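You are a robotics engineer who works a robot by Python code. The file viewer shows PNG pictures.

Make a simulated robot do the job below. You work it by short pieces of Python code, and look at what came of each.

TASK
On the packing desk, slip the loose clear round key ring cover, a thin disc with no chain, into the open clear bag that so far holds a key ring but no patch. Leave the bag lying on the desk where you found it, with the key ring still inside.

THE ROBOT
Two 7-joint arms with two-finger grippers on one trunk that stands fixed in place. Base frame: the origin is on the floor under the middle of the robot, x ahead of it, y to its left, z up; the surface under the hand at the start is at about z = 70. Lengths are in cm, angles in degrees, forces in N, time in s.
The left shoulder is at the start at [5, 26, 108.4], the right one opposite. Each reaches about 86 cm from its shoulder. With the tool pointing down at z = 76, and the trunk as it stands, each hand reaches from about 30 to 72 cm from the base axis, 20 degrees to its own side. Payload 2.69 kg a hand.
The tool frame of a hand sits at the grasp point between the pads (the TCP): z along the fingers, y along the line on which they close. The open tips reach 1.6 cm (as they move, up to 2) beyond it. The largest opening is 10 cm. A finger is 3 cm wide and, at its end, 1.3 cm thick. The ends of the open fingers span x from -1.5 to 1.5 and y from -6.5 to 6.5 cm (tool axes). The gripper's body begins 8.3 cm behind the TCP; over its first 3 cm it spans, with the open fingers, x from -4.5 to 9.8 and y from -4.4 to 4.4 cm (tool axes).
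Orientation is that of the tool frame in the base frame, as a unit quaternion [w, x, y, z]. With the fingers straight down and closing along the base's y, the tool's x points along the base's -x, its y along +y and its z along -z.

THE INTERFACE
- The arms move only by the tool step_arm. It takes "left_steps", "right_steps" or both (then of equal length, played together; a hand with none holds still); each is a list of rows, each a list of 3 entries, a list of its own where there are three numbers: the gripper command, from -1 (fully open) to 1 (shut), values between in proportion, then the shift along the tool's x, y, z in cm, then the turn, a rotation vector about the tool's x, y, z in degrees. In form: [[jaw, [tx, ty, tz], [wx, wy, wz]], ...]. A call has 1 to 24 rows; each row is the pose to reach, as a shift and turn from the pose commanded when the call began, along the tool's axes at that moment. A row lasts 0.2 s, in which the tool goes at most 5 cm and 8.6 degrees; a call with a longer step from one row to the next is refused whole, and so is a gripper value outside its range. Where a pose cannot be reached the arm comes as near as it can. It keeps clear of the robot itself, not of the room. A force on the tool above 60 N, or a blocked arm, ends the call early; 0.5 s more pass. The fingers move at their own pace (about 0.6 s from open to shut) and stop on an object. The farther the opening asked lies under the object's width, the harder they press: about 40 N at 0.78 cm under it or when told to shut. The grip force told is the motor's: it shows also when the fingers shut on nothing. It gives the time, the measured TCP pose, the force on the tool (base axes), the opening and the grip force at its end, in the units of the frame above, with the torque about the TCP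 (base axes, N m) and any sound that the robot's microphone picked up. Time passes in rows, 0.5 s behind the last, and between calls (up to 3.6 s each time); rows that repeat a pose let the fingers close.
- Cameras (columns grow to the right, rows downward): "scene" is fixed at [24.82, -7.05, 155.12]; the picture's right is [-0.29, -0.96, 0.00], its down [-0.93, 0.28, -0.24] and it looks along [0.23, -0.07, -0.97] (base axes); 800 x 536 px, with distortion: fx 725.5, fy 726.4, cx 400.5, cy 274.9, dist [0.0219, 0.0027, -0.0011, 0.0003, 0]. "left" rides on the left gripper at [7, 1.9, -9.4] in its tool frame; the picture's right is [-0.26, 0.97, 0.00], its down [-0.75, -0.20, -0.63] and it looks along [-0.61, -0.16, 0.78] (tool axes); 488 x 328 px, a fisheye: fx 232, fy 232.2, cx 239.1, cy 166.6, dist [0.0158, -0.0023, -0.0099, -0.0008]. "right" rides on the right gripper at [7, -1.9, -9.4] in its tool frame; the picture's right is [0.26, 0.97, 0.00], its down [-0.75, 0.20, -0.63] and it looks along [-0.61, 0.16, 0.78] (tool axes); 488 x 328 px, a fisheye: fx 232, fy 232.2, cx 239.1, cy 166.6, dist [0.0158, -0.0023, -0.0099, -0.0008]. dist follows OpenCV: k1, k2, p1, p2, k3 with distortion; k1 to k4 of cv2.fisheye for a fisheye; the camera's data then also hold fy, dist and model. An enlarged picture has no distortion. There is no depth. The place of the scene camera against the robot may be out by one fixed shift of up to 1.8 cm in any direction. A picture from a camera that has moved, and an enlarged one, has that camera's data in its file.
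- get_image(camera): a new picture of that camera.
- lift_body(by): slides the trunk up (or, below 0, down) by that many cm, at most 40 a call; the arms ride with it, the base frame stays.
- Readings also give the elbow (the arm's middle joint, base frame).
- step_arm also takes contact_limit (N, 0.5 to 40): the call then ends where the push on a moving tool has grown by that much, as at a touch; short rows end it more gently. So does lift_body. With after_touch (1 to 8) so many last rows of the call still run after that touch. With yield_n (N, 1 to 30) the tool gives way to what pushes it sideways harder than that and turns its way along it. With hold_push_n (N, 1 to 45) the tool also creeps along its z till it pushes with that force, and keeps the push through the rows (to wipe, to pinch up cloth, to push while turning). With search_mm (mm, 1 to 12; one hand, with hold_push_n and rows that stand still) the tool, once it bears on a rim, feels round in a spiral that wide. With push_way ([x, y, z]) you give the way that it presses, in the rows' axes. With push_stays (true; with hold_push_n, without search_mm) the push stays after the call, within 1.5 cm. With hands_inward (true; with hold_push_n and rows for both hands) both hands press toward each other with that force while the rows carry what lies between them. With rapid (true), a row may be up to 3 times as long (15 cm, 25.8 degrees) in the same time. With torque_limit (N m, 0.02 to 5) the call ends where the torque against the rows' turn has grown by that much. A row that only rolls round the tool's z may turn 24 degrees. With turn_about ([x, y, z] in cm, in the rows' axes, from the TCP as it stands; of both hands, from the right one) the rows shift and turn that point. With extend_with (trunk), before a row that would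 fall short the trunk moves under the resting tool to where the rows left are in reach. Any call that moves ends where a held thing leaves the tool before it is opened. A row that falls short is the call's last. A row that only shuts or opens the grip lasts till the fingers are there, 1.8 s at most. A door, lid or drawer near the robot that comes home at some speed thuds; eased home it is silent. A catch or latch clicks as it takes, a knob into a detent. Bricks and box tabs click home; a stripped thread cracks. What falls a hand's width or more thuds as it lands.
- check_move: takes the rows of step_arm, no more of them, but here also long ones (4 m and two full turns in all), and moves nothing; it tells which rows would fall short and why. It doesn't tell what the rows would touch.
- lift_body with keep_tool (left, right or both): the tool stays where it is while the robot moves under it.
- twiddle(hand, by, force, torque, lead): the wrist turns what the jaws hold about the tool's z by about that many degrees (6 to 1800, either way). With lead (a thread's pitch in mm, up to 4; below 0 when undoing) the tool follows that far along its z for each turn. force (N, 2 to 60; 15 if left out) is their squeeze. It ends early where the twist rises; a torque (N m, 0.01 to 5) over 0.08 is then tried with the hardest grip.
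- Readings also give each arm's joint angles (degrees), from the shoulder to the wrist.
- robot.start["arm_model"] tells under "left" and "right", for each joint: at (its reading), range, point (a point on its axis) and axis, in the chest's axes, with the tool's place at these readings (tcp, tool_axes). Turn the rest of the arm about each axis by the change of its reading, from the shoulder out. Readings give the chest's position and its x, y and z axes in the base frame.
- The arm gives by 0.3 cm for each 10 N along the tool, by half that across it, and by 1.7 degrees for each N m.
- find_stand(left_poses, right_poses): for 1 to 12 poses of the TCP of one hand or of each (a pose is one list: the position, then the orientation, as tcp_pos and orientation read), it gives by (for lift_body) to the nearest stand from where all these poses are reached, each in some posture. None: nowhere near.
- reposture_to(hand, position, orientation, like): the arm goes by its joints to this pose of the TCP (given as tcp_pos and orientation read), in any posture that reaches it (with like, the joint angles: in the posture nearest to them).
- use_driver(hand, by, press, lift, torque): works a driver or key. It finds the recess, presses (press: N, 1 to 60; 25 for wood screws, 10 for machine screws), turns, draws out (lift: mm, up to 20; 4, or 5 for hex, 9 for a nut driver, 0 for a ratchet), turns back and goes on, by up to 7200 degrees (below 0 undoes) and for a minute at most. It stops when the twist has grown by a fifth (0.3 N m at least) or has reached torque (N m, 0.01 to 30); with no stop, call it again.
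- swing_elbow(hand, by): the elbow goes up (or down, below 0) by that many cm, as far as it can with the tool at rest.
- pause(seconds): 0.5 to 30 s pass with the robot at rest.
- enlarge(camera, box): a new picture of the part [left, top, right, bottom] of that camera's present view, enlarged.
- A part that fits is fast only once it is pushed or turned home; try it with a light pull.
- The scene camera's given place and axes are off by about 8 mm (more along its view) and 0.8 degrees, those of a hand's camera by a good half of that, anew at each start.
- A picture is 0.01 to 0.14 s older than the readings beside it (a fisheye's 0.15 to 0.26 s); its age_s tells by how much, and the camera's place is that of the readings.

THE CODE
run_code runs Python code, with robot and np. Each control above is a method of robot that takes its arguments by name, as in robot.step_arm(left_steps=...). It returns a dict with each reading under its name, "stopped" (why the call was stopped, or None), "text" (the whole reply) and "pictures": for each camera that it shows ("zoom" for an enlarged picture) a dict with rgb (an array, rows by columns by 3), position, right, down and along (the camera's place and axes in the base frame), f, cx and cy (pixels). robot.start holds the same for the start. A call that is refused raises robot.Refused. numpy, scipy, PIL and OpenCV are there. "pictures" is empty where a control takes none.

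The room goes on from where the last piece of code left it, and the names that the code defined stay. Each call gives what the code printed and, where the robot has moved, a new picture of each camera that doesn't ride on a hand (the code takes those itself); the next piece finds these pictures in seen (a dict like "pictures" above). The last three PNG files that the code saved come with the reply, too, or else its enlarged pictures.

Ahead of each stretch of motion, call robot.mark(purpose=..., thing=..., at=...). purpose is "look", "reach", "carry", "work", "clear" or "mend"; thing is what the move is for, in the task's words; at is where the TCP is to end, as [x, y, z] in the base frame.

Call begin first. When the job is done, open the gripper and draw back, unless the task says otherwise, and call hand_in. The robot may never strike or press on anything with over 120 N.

Request:
begin()

```text
The code runs in /workdir/runs/start0.
time_s: 0.0
left_tcp_pos: [44.12, 6.21, 99.98]
left_orientation: [-0.001, -0.001, 1.0, -0.001]
left_contact_force: [-0.8, 0.3, -0.6]
left_ft_torque: [0.03, 0.02, -0.02]
left_width: 10.01
left_gripper_force: 0.0
left_joint angles: [98.8, 21.8, -79.7, 98.5, 100.3, -102.0, 78.6]
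left_elbow: [35.96, 36.21, 113.49]
right_tcp_pos: [43.15, -35.62, 92.21]
right_orientation: [-0.001, 0.0, 1.0, -0.001]
right_contact_force: [-0.2, 0.0, 0.0]
right_ft_torque: [-0.02, 0.0, -0.02]
right_width: 9.98
right_gripper_force: 0.2
right_joint angles: [-34.3, 127.4, 25.9, 112.0, -65.4, 67.0, -143.8]
right_elbow: [17.89, -51.53, 124.73]
trunk travel left (down, up): [-14.2, 18.1]
chest position: [-0.17, 0.03, 108.31]
chest axes: [[1.0, -0.0002, 0.0], [0.0002, 1.0, 0.0], [0.0, 0.0, 1.0]]
at 0 s; pictures: scene
```

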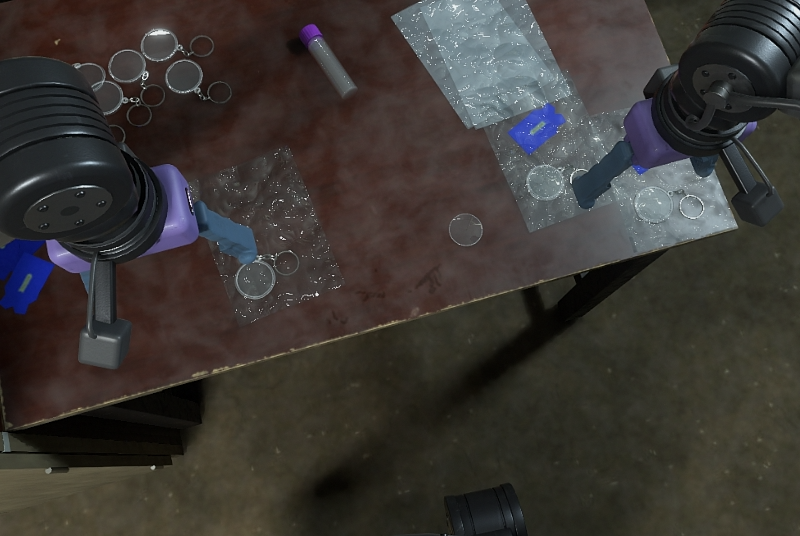

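```python
from PIL import Image
print(robot.start.keys())
print(robot.start['pictures']['scene'].keys())
print({k:v for k,v in robot.start['pictures']['scene'].items() if k!='rgb'})
def sv(p,name,scale=1):
    im=Image.fromarray(p['rgb'])
    if scale!=1: im=im.resize((int(im.width*scale),int(im.height*scale)),Image.LANCZOS)
    im.save(name)
r=robot.enlarge(camera='scene',box=[170,130,380,340]); z1=r['pictures']['zoom']; sv(z1,'a.png'); print(r['text'])
r=robot.enlarge(camera='scene',box=[420,190,510,270]); z2=r['pictures']['zoom']; sv(z2,'b.png')
r=robot.get_image(camera='left'); sv(r['pictures']['left'],'c.png',2)
print(robot.start['arm_model'])
```

```text
dict_keys(['stopped', 'text', 'time_s', 'left_tcp_pos', 'left_orientation', 'left_contact_force', 'left_ft_torque', 'left_width', 'left_gripper_force', 'left_joint angles', 'left_elbow', 'right_tcp_pos', 'right_orientation', 'right_contact_force', 'right_ft_torque', 'right_width', 'right_gripper_force', 'right_joint angles', 'right_elbow', 'trunk travel left (down, up)', 'chest position', 'chest axes', 'pictures', 'arm_model'])
dict_keys(['position', 'right', 'down', 'along', 'f', 'cx', 'cy', 'fy', 'dist', 'model', 'age_s', 'rgb'])
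{'position': array([ 24.82,  -7.05, 155.12]), 'right': array([-0.2852, -0.9585,  0.    ]), 'down': array([-0.9309,  0.277 , -0.2383]), 'along': array([ 0.2284, -0.068 , -0.9712]), 'f': 725.5, 'cx': 400.5, 'cy': 274.9, 'fy': 726.4, 'dist': array([ 0.0219,  0.0027, -0.0011,  0.0003,  0.    ]), 'model': 'radial', 'age_s': 0.088}
2.57 times; it has an f, cx and cy of its own
{'left': {'at': [98.77, 21.82, -79.75, 98.49, 100.28, -101.99, 78.59], 'range': [[-66.0, 170.0], [-23.0, 147.0], [-147.0, 147.0], [2.0, 144.0], [-164.0, 164.0], [-115.0, 115.0], [-172.0, 172.0]], 'point': [[5.0, 19.14, 0.0], [5.0, 26.0, 0.0], [14.08, 29.68, 1.4], [35.95, 36.44, 5.14], [39.86, 27.09, 7.62], [44.11, 6.24, 12.15], [44.11, 6.23, 6.65]], 'axis': [[0.0, -1.0, 0.0], [-0.1525, 0.0, 0.9883], [-0.9175, -0.3718, -0.1416], [0.2155, -0.1652, -0.9624], [-0.1952, 0.9584, -0.2083], [-0.9799, -0.1996, 0.0003], [0.0001, 0.0006, 1.0]], 'slides': [False, False, False, False, False, False, False], 'tcp': [44.1, 6.23, -8.35], 'tool_axes': [[-1.0, -0.0017, 0.0001], [-0.0018, 1.0, -0.0006], [-0.0001, -0.0006, -1.0]]}, 'right': {'at': [-34.27, 127.38, 25.93, 111.96, -65.39, 66.98, -143.8], 'range': [[-66.0, 170.0], [-23.0, 147.0], [-147.0, 147.0], [2.0, 144.0], [-164.0, 164.0], [-115.0, 115.0], [-172.0, 172.0]], 'point': [[5.0, -19.14, 0.0], [5.0, -26.0, 0.0], [8.38, -33.87, 4.97], [18.16, -51.69, 16.12], [27.1, -47.4, 12.88], [43.27, -35.58, 4.37], [43.27, -35.58, -1.13]], 'axis': [[0.0, -1.0, 0.0], [-0.8264, 0.0, 0.5631], [0.3419, -0.7946, 0.5017], [0.041, 0.546, 0.8368], [0.7429, 0.5434, -0.3909], [-0.5904, 0.8071, 0.0], [0.0001, 0.0001, -1.0]], 'slides': [False, False, False, False, False, False, False], 'tcp': [43.27, -35.58, -16.13], 'tool_axes': [[-1.0, 0.0004, -0.0001], [0.0004, 1.0, 0.0001], [0.0001, 0.0001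, -1.0]]}}
at 0 s; pictures: a.png, b.png, c.png
```

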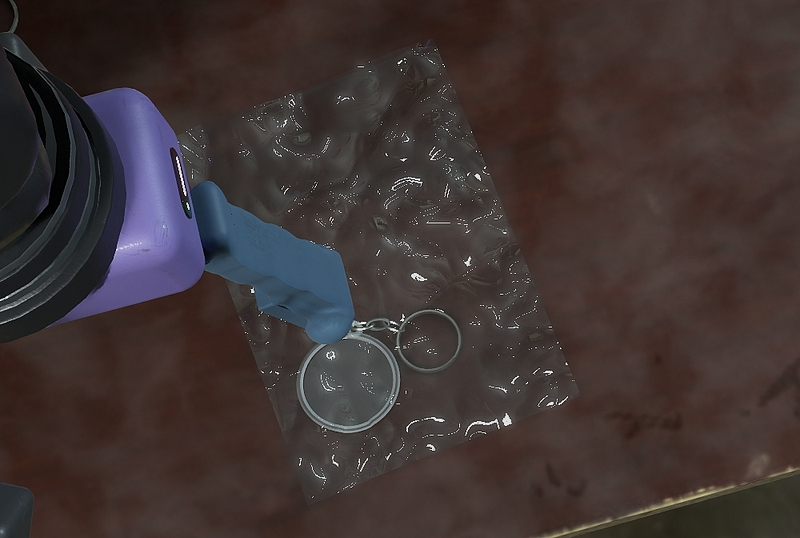

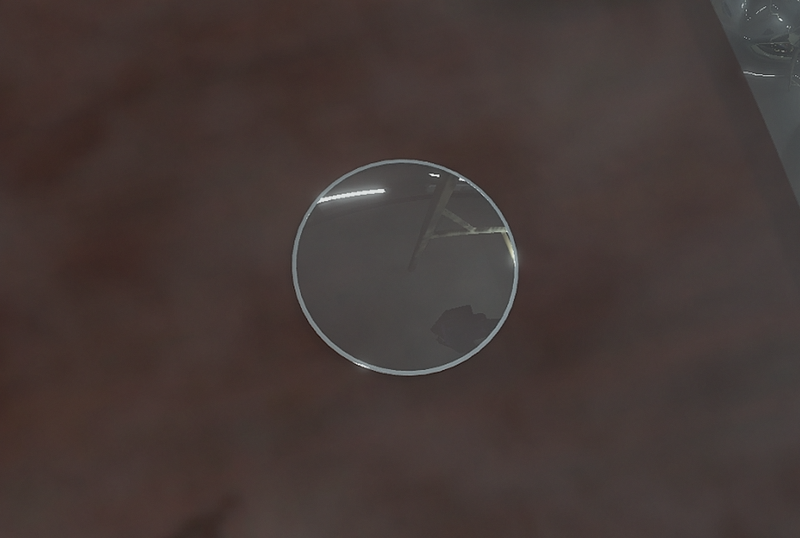

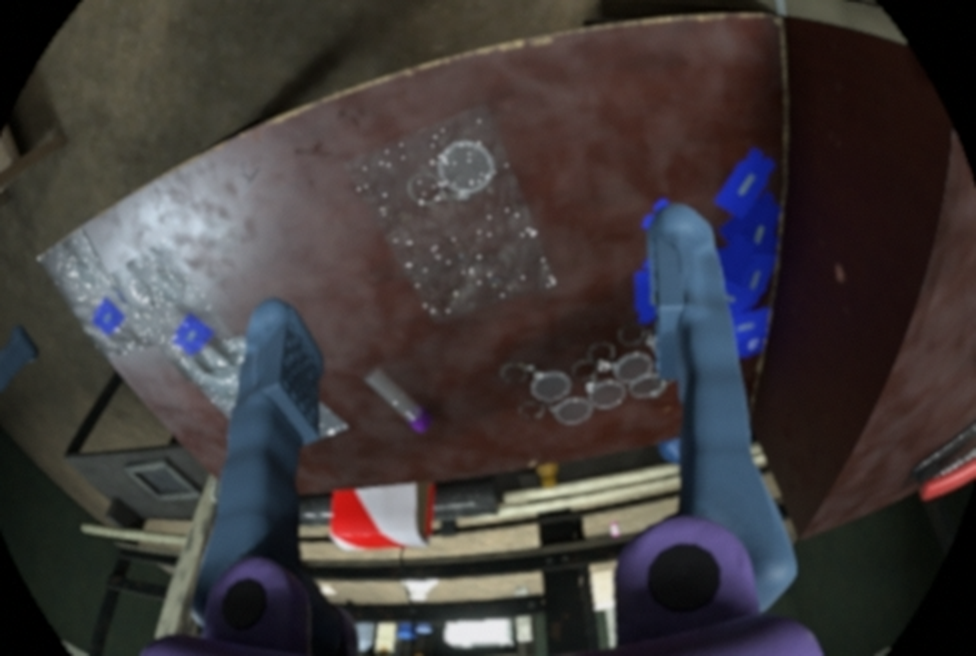

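```python
r=robot.enlarge(camera='scene',box=[200,135,320,215]); z3=r['pictures']['zoom']; 
def enh(p,name,lo=20,hi=120):
    a=p['rgb'].astype(float); a=np.clip((a-lo)/(hi-lo),0,1)*255
    Image.fromarray(a.astype(np.uint8)).save(name)
enh(z3,'a.png')
r=robot.enlarge(camera='scene',box=[230,255,350,335]); z4=r['pictures']['zoom']; enh(z4,'b.png')
r=robot.enlarge(camera='left',box=[160,45,310,175]); z5=r['pictures']['zoom']; sv(z5,'c.png')
print({k:v for k,v in z5.items() if k!='rgb'})
```

```text
{'position': array([ 37.06,   7.98, 109.5 ]), 'right': array([ 2.558e-01,  9.668e-01, -1.000e-04]), 'down': array([ 0.7509, -0.1987,  0.6298]), 'along': array([ 0.6089, -0.1612, -0.7767]), 'f': 661.0, 'cx': 258.2, 'cy': 429.9, 'age_s': 0.223}
at 0 s; pictures: a.png, b.png, c.png
```

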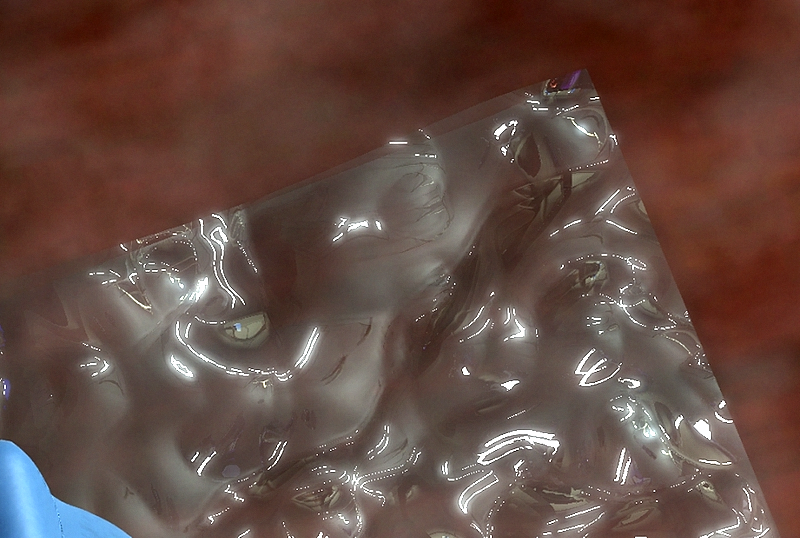

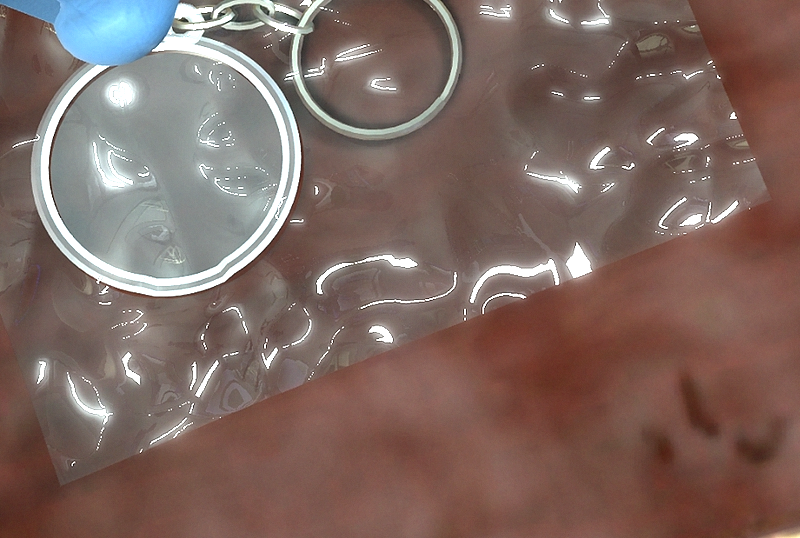

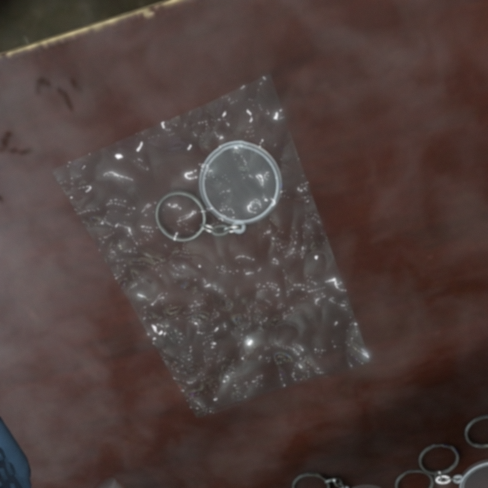

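```python
import cv2
from scipy.spatial.transform import Rotation as Rot
np.set_printoptions(precision=2,suppress=True)
def ray(p,u,v):
    fy=p.get('fy',p['f'])
    K=np.array([[p['f'],0,p['cx']],[0,fy,p['cy']],[0,0,1.]])
    pt=np.array([[[u,v]]],float)
    if 'dist' in p:
        if p['model']=='radial': x,y=cv2.undistortPoints(pt,K,np.array(p['dist']))[0,0]
        else: x,y=cv2.fisheye.undistortPoints(pt,K,np.array(p['dist']))[0,0]
    else: x,y=(u-p['cx'])/p['f'],(v-p['cy'])/fy
    d=x*np.array(p['right'])+y*np.array(p['down'])+np.array(p['along'])
    return np.array(p['position'],float),d/np.linalg.norm(d)
def onz(p,u,v,z):
    o,d=ray(p,u,v); return o+d*(z-o[2])/d[2]
def tri(*obs):
    A=np.zeros((3,3));b=np.zeros(3);R=[]
    for p,u,v in obs:
        o,d=ray(p,u,v);M=np.eye(3)-np.outer(d,d);A+=M;b+=M@o;R.append((o,M))
    x=np.linalg.solve(A,b); return x,[round(float(np.linalg.norm(M@(x-o))),2) for o,M in R]
def proj(p,X):
    X=np.atleast_2d(X)-np.array(p['position']);C=np.stack([X@np.array(p[k]) for k in('right','down','along')],1)
    fy=p.get('fy',p['f']);K=np.array([[p['f'],0,p['cx']],[0,fy,p['cy']],[0,0,1.]])
    if 'dist' in p:
        if p['model']=='radial': return cv2.projectPoints(C,np.zeros(3),np.zeros(3),K,np.array(p['dist']))[0][:,0]
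        return cv2.fisheye.projectPoints(C[None],np.zeros(3),np.zeros(3),K,np.array(p['dist']))[0][0]
    return C[:,:2]/C[:,2:]*[p['f'],fy]+[p['cx'],p['cy']]
for n,a,b in [('near right',(579,396),(53,172)),('near left',(310,504),(268,74)),('far right',(435,39),(198,417)),('ring',(429,341),(180,217)),('fob',(348,382),(241,182))]:
    print(n,tri((z1,*a),(z5,*b)),onz(z1,*a,70),onz(z5,*b,70))
print('far left',onz(z5,371,362,70))
print('disc',onz(z2,405,267,70),onz(z2,292,267,70),onz(z2,519,267,70))
r=robot.enlarge(camera='scene',box=[245,140,305,180]); z6=r['pictures']['zoom']; enh(z6,'a.png',25,90)
r=robot.enlarge(camera='left',box=[205,125,285,170]); z7=r['pictures']['zoom']; enh(z7,'b.png',25,120)
r=robot.get_image(camera='right'); pr0=r['pictures']['right']; sv(pr0,'c.png',2)
```

```text
near right (array([45.55, -6.28, 71.41]), [0.32, 0.32]) [45.57 -6.26 70.  ] [46.2  -6.85 70.  ]
near left (array([43.88,  6.68, 72.07]), [0.17, 0.17]) [44.17  7.05 70.  ] [44.44  6.57 70.  ]
far right (array([64.85, -4.18, 70.75]), [0.25, 0.25]) [64.98 -4.29 70.  ] [65.64 -4.3  70.  ]
ring (array([49.94, -0.26, 71.44]), [0.2, 0.2]) [50.16 -0.18 70.  ] [50.64 -0.55 70.  ]
fob (array([48.96,  3.78, 71.57]), [0.1, 0.1]) [49.32  3.97 70.  ] [49.56  3.62 70.  ]
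far left [64.07  9.12 70.  ]
disc [ 48.02 -22.3   70.  ] [ 48.6  -20.33  70.  ] [ 47.42 -24.29  70.  ]
at 0 s; pictures: a.png, b.png, c.png
```

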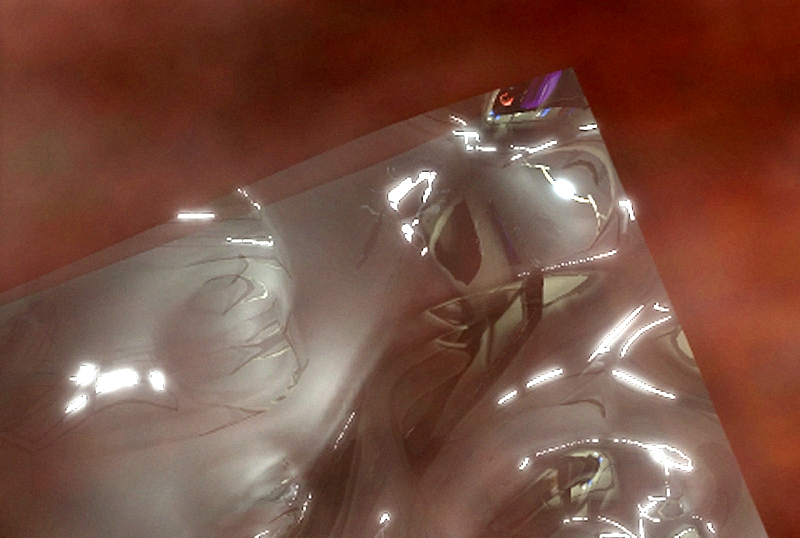

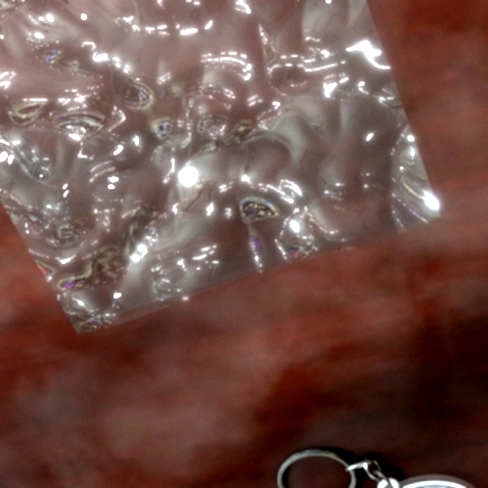

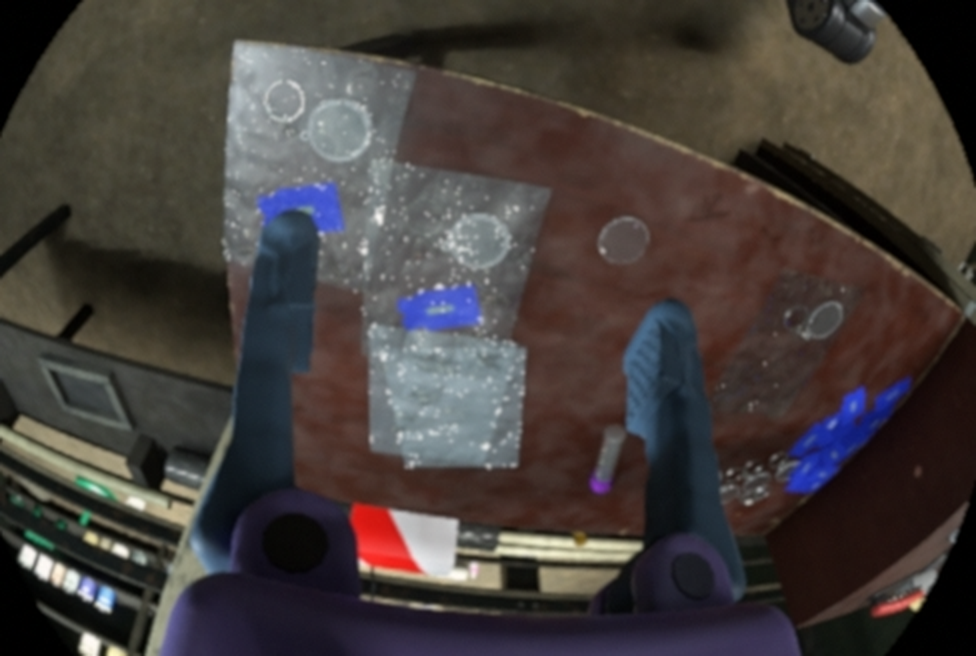

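```python
r=robot.enlarge(camera='right',box=[345,125,440,220]); z8=r['pictures']['zoom']; enh(z8,'a.png',15,110)
r=robot.enlarge(camera='right',box=[350,175,405,220]); z9=r['pictures']['zoom']; enh(z9,'b.png',15,100)
r=robot.enlarge(camera='right',box=[290,100,335,140]); z10=r['pictures']['zoom']; enh(z10,'c.png',15,150)
for n in 'abc':
    im=Image.open(n+'.png'); im.resize((im.width*2,im.height*2),Image.LANCZOS).save(n+'.png')
```

```text
at 0 s; pictures: a.png, b.png, c.png
```

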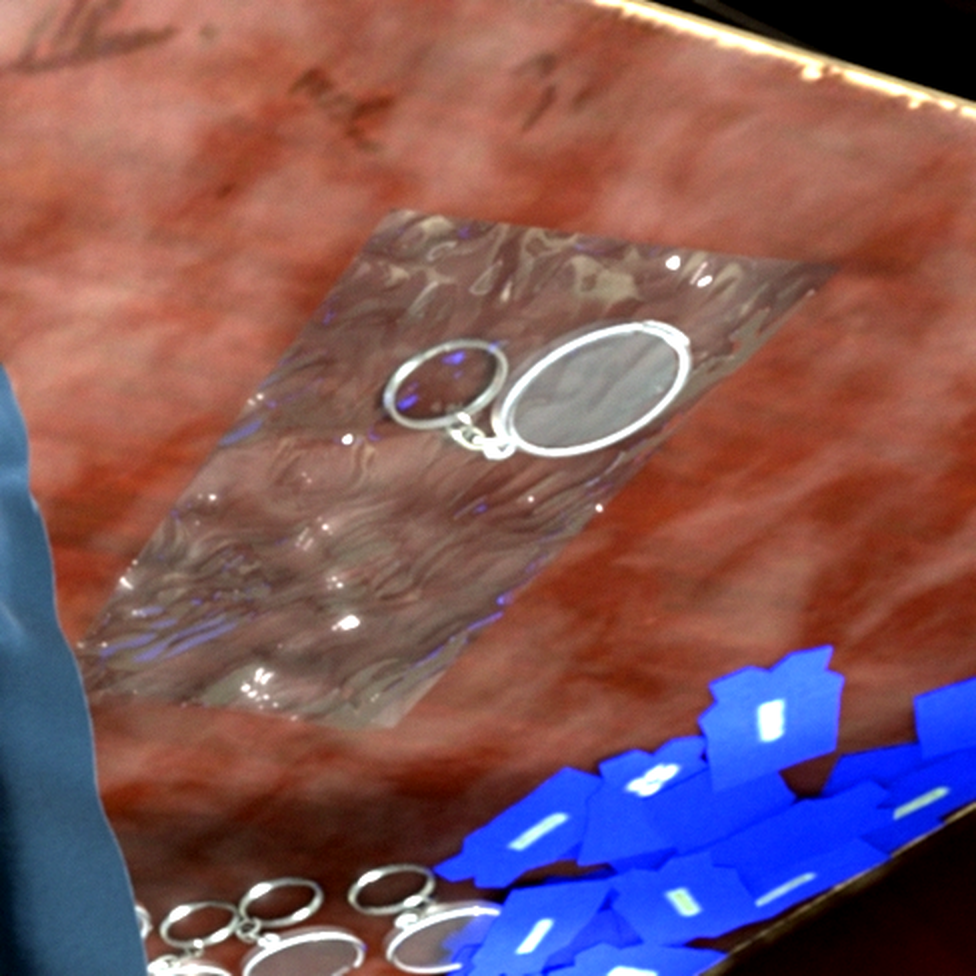

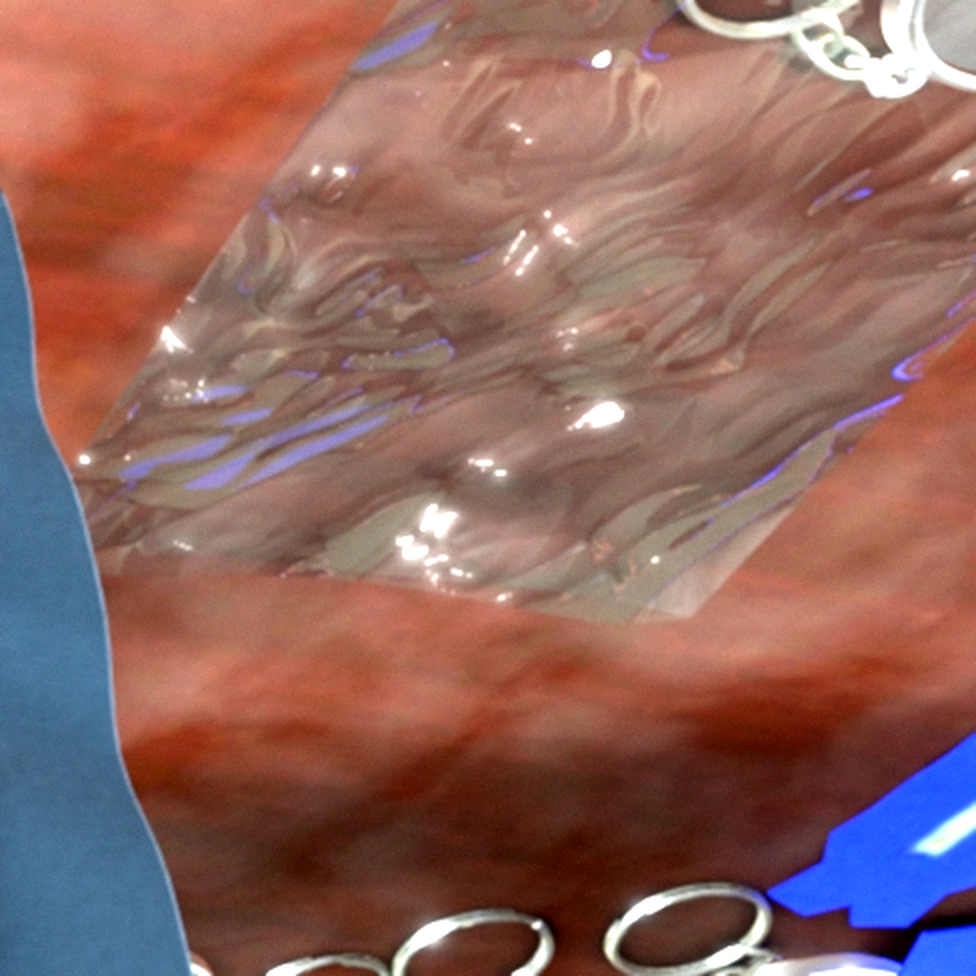

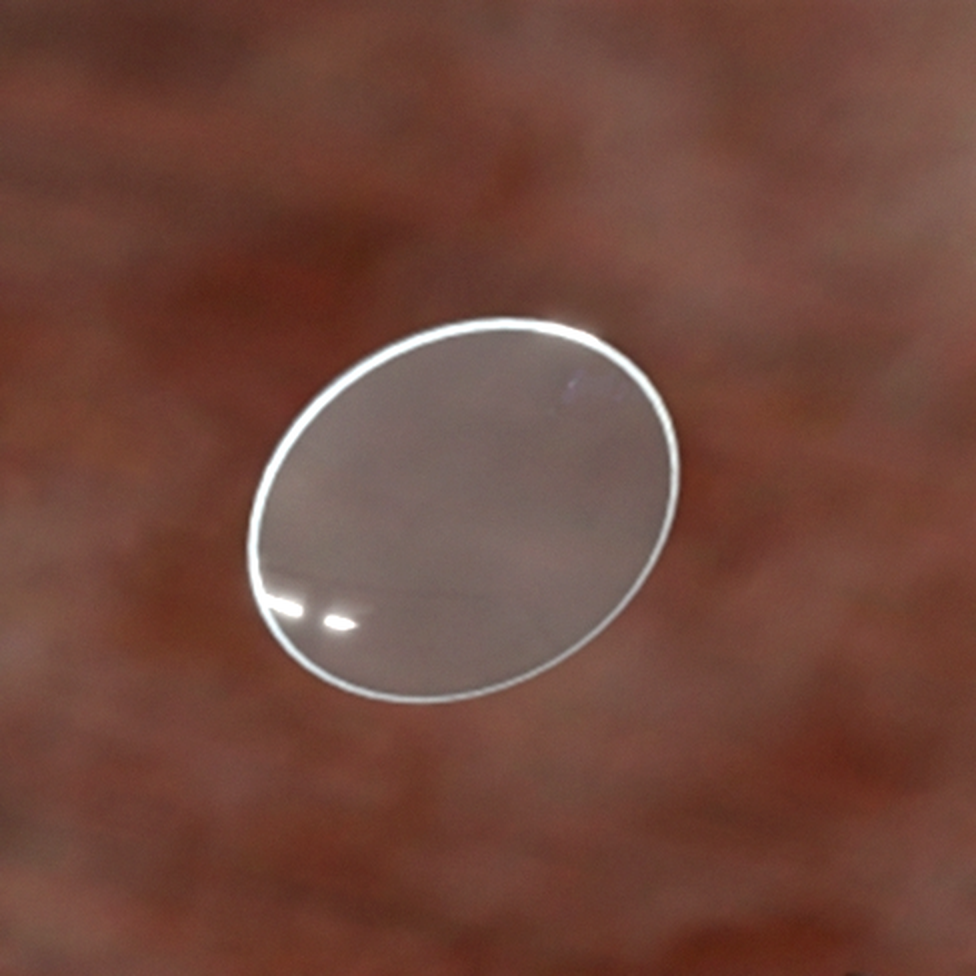

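```python
def rect(p,x0,x1,y0,y1,z,s=50):
    # image: up = +x, left = +y
    xs=np.arange(x1,x0,-1/s); ys=np.arange(y1,y0,-1/s)
    X,Y=np.meshgrid(xs,ys,indexing='ij')
    uv=proj(p,np.stack([X.ravel(),Y.ravel(),np.full(X.size,z)],1)).reshape(*X.shape,2).astype(np.float32)
    return cv2.remap(p['rgb'],uv[...,0],uv[...,1],cv2.INTER_CUBIC)
def grid(a,x0,x1,y0,y1,s=50,lo=15,hi=120,step=1):
    a=(np.clip((a.astype(float)-lo)/(hi-lo),0,1)*255).astype(np.uint8).copy()
    for x in range(int(np.ceil(x0)),int(x1)+1,step):
        v=int((x1-x)*s); cv2.line(a,(0,v),(12,v),(255,255,0),1); cv2.putText(a,str(x),(14,v+4),0,0.4,(255,255,0),1)
        for y in range(int(np.ceil(y0)),int(y1)+1,step):
            cv2.circle(a,(int((y1-y)*s),v),1,(0,255,0),-1)
    for y in range(int(np.ceil(y0)),int(y1)+1,step):
        u=int((y1-y)*s); cv2.line(a,(u,0),(u,12),(255,255,0),1); cv2.putText(a,str(y),(u-6,24),0,0.4,(255,255,0),1)
    return a
for n,a,b,c in [('near right',(579,396),(53,172),(390/2,209/2)),('near left',(310,504),(268,74),(840/2,266/2)),('ring',(429,341),(180,217),(446/2,384/2)),('fob',(348,382),(241,182),(596/2,389/2))]:
    print(n,tri((z5,*b),(z8,*c)),tri((z1,*a),(z5,*b),(z8,*c)))
print('far left',tri((z5,371,362),(z8,396/2,727/2)))
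print('disc',tri((z2,405,267),(z10,465/2,510/2)), onz(z10,465/2,510/2,70))
r=robot.enlarge(camera='scene',box=[180,130,310,217]); z11=r['pictures']['zoom']
B=(59,68,-7,12)
ims=[grid(rect(p,*B,70.5),*B,lo=lo,hi=hi) for p,lo,hi in [(z11,20,100),(z7,25,130),(z8,20,110)]]
Image.fromarray(np.vstack(ims)).save('a.png')
enh(z11,'b.png',20,90)
```

```text
near right (array([46.14, -6.64, 70.58]), [0.08, 0.08]) (array([45.92, -6.49, 70.5 ]), [0.52, 0.22, 0.33])
near left (array([44.57,  6.56, 70.16]), [0.16, 0.16]) (array([44.45,  6.78, 70.04]), [0.39, 0.22, 0.31])
ring (array([50.66, -0.54, 70.1 ]), [0.05, 0.05]) (array([50.51, -0.39, 70.04]), [0.41, 0.18, 0.25])
fob (array([49.63,  3.62, 70.17]), [0.11, 0.11]) (array([49.53,  3.77, 70.1 ]), [0.31, 0.14, 0.24])
far left (array([63.88,  9.12, 70.13]), [0.09, 0.09])
disc (array([ 48.31, -22.32,  70.43]), [0.4, 0.4]) [ 48.91 -22.13  70.  ]
at 0 s; pictures: a.png, b.png
```

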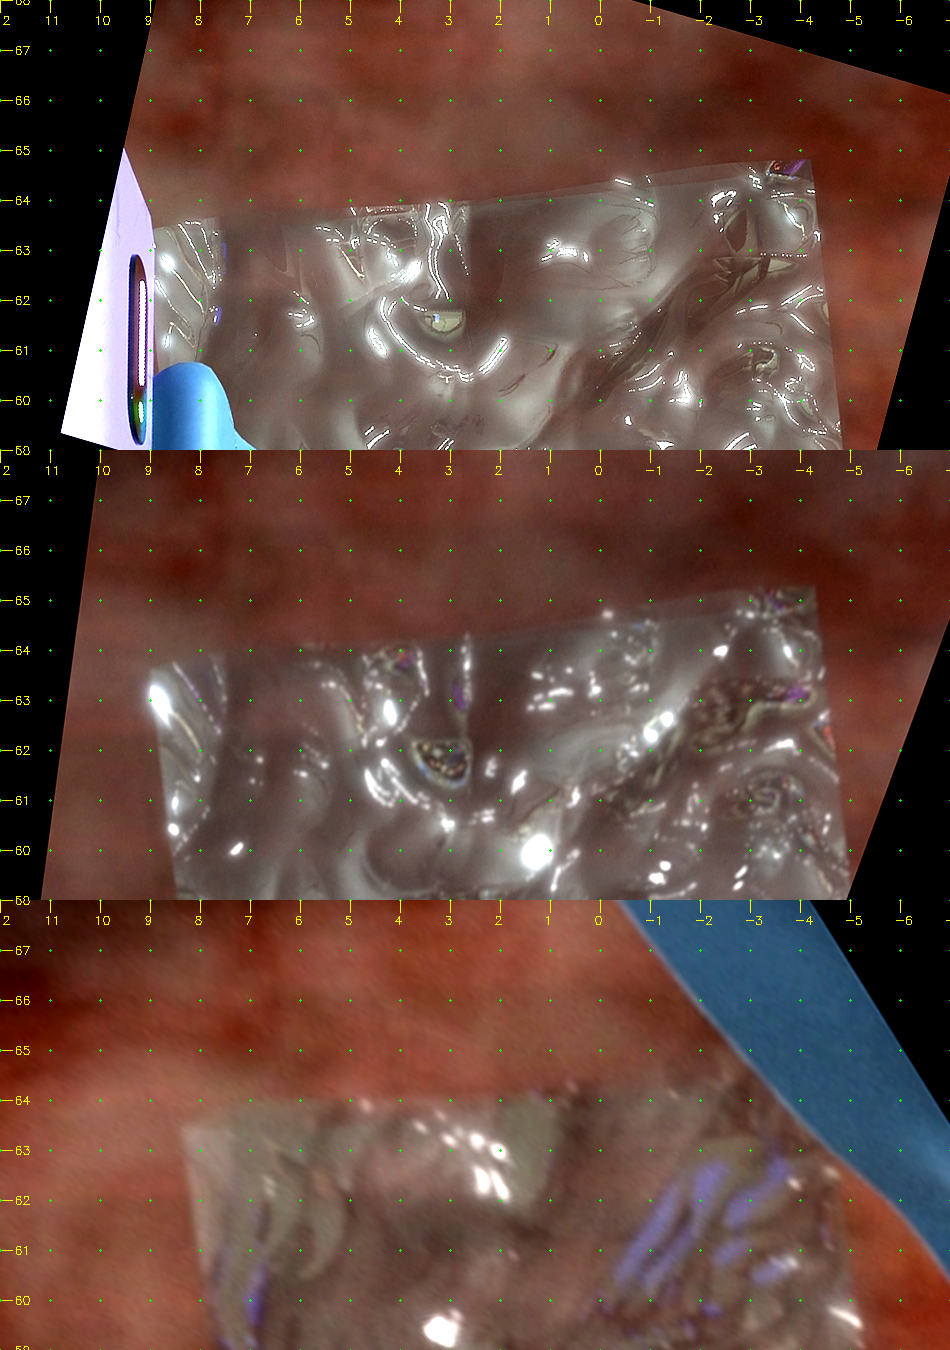

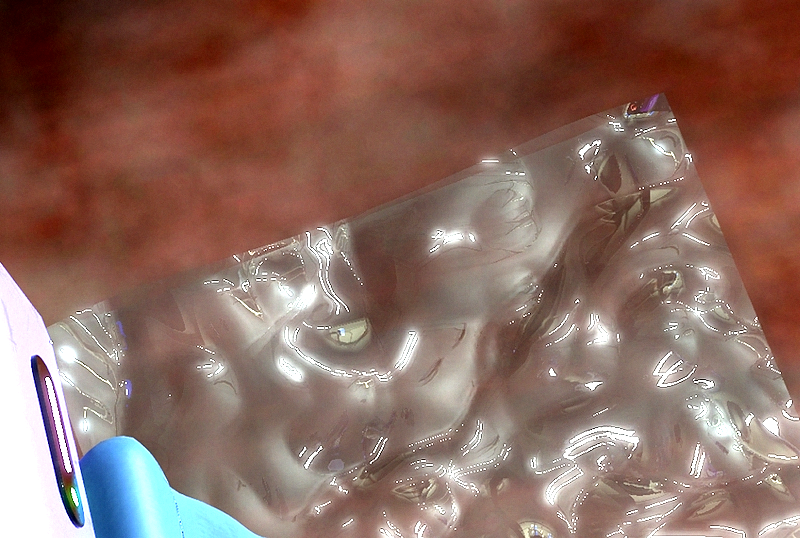

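```python
def zoom_at(cam,X,half,asp=1.0):
    p=robot.get_image(camera=cam)['pictures'][cam]
    u,v=proj(p,X)[0]
    H,W=p['rgb'].shape[:2]
    box=[max(0,int(u-half*asp)),max(0,int(v-half)),min(W,int(u+half*asp)),min(H,int(v+half))]
    return robot.enlarge(camera=cam,box=box)['pictures']['zoom']
def mosaic(cam,B,z,s,centers,half,asp=1.0):
    acc=None
    for c in centers:
        p=zoom_at(cam,c,half,asp)
        a=rect(p,*B,z,s).astype(float)
        q=dict(p); H,W=p['rgb'].shape[:2]
        q['rgb']=np.outer(np.hanning(H),np.hanning(W)).astype(np.float32)
        w=np.clip(rect(q,*B,z,s),0,None)[...,None]
        acc=(a*w,w) if acc is None else (acc[0]+a*w,acc[1]+w)
    return acc[0]/np.maximum(acc[1],1e-6)
B=(62,66.5,-5.5,10.5)
cs=[(64.5,y,70) for y in (-4,-2,0,2,4,6,8,9.5)]
ms=[mosaic('scene',B,70,90,cs,25,1.5),mosaic('left',B,70,90,cs,16),mosaic('right',B,70,90,cs,12)]
ims=[grid(np.repeat(m[...,1:].mean(2,keepdims=True),3,2),*B,s=90,lo=lo,hi=hi) for m,(lo,hi) in zip(ms,[(25,70),(35,95),(30,80)])]
Image.fromarray(np.vstack(ims)).save('a.png')
```

```text
at 0 s; pictures: a.png
```

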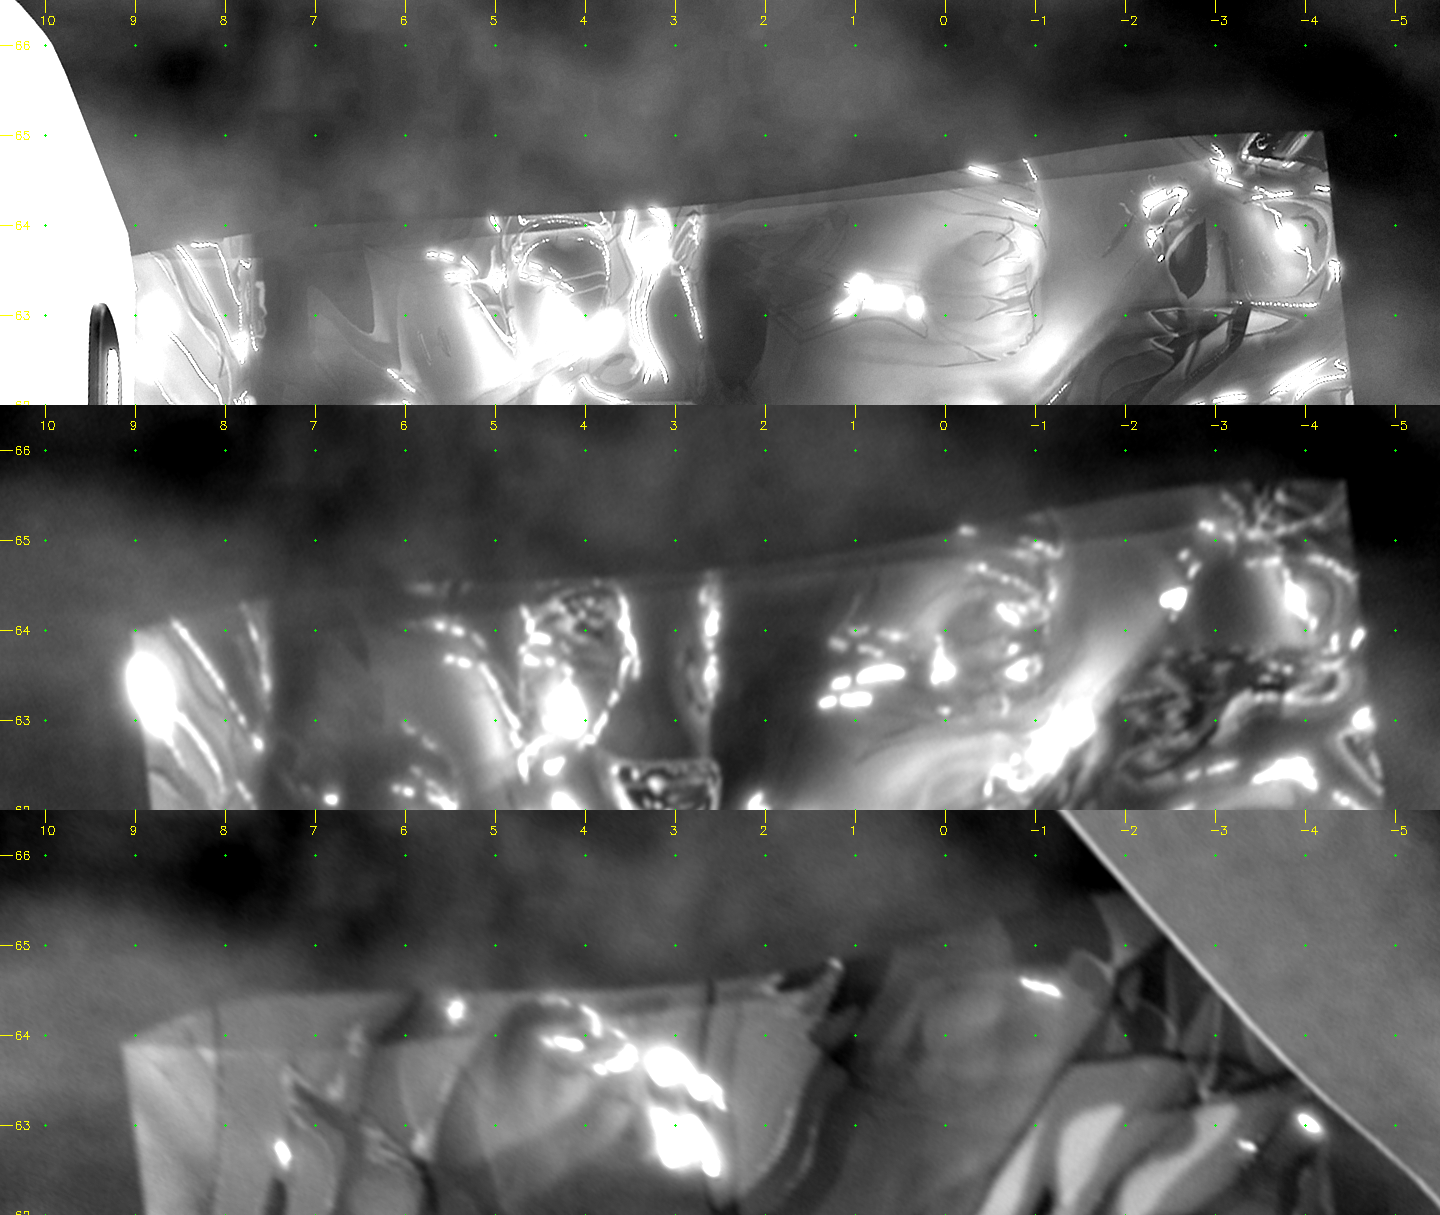

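```python
def up(p,k=2,lo=0,hi=200):
    a=np.clip((p['rgb'].astype(float)-lo)/(hi-lo),0,1)*255
    return cv2.resize(a.astype(np.uint8),None,fx=k,fy=k,interpolation=cv2.INTER_CUBIC)
f1=robot.enlarge(camera='left',box=[95,140,185,230])['pictures']['zoom']
f2=robot.enlarge(camera='left',box=[295,95,395,195])['pictures']['zoom']
Image.fromarray(np.hstack([up(f1,1.5),up(f2,1.5)])).save('a.png')
f3=robot.enlarge(camera='scene',box=[560,120,680,220])['pictures']['zoom']
Image.fromarray(up(f3,1.2)).save('b.png')
f4=robot.enlarge(camera='left',box=[0,150,50,200])['pictures']['zoom']
Image.fromarray(up(f4,1.5)).save('c.png')
```

```text
at 0 s; pictures: a.png, b.png, c.png
```

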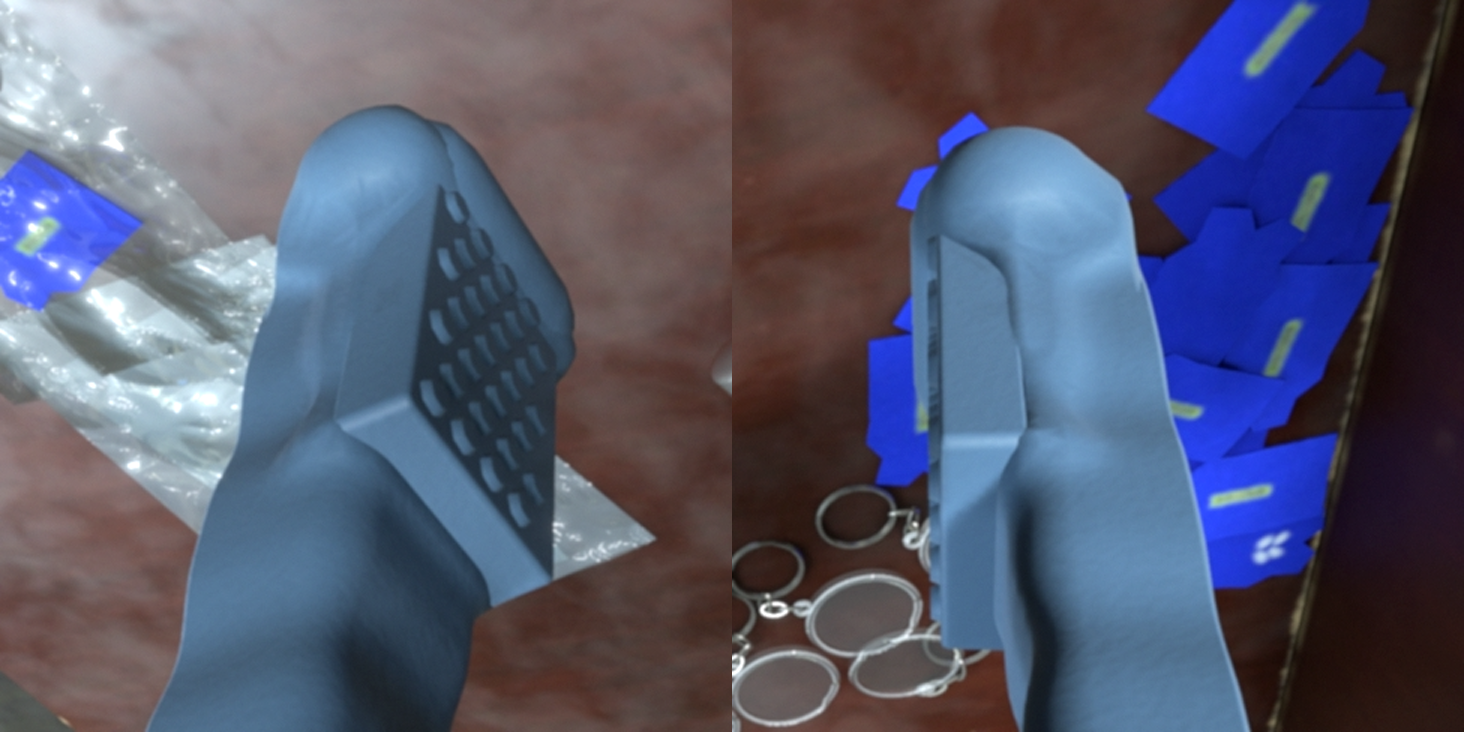

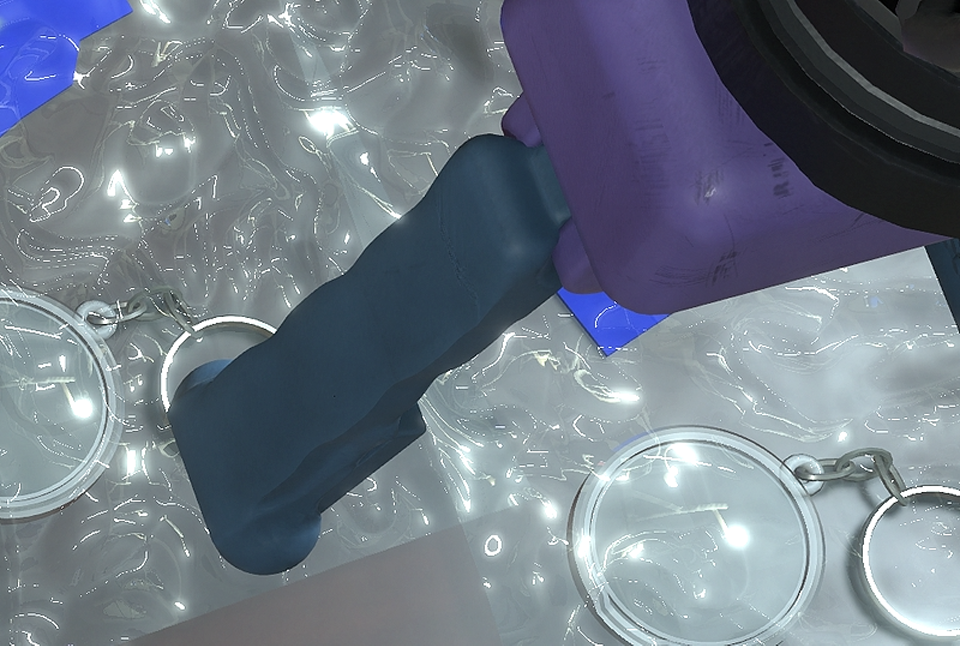

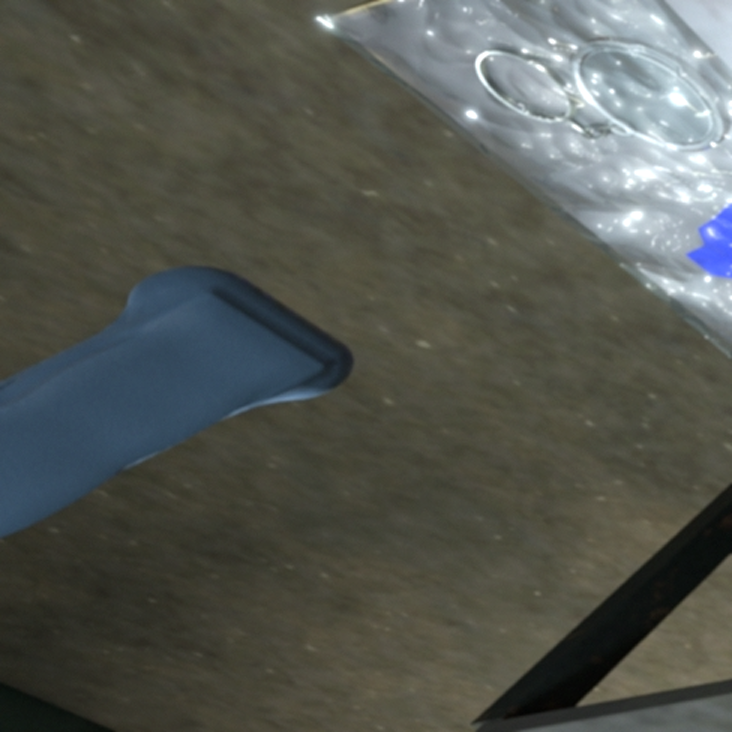

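```python
e1=zoom_at('scene',(40.5,-22.3,70),35,1.5); Image.fromarray(up(e1,1,10,150)).save('a.png')
e2=zoom_at('right',(40.5,-22.3,70),25); e3=zoom_at('left',(40.5,-22.3,70),25)
Image.fromarray(np.hstack([up(e2,1.3,10,170),up(e3,1.3,10,170)])).save('b.png')
B=(37,52,-28,-16)
cs=[(x,y,70) for x in (39,44,49) for y in (-25,-19)]
ms=[mosaic('scene',B,70,40,cs,45,1.5),mosaic('left',B,70,40,cs,30),mosaic('right',B,70,40,cs,35)]
Image.fromarray(np.hstack([grid(m,*B,s=40,lo=10,hi=170) for m in ms])).save('c.png')
```

```text
at 0 s; pictures: a.png, b.png, c.png
```

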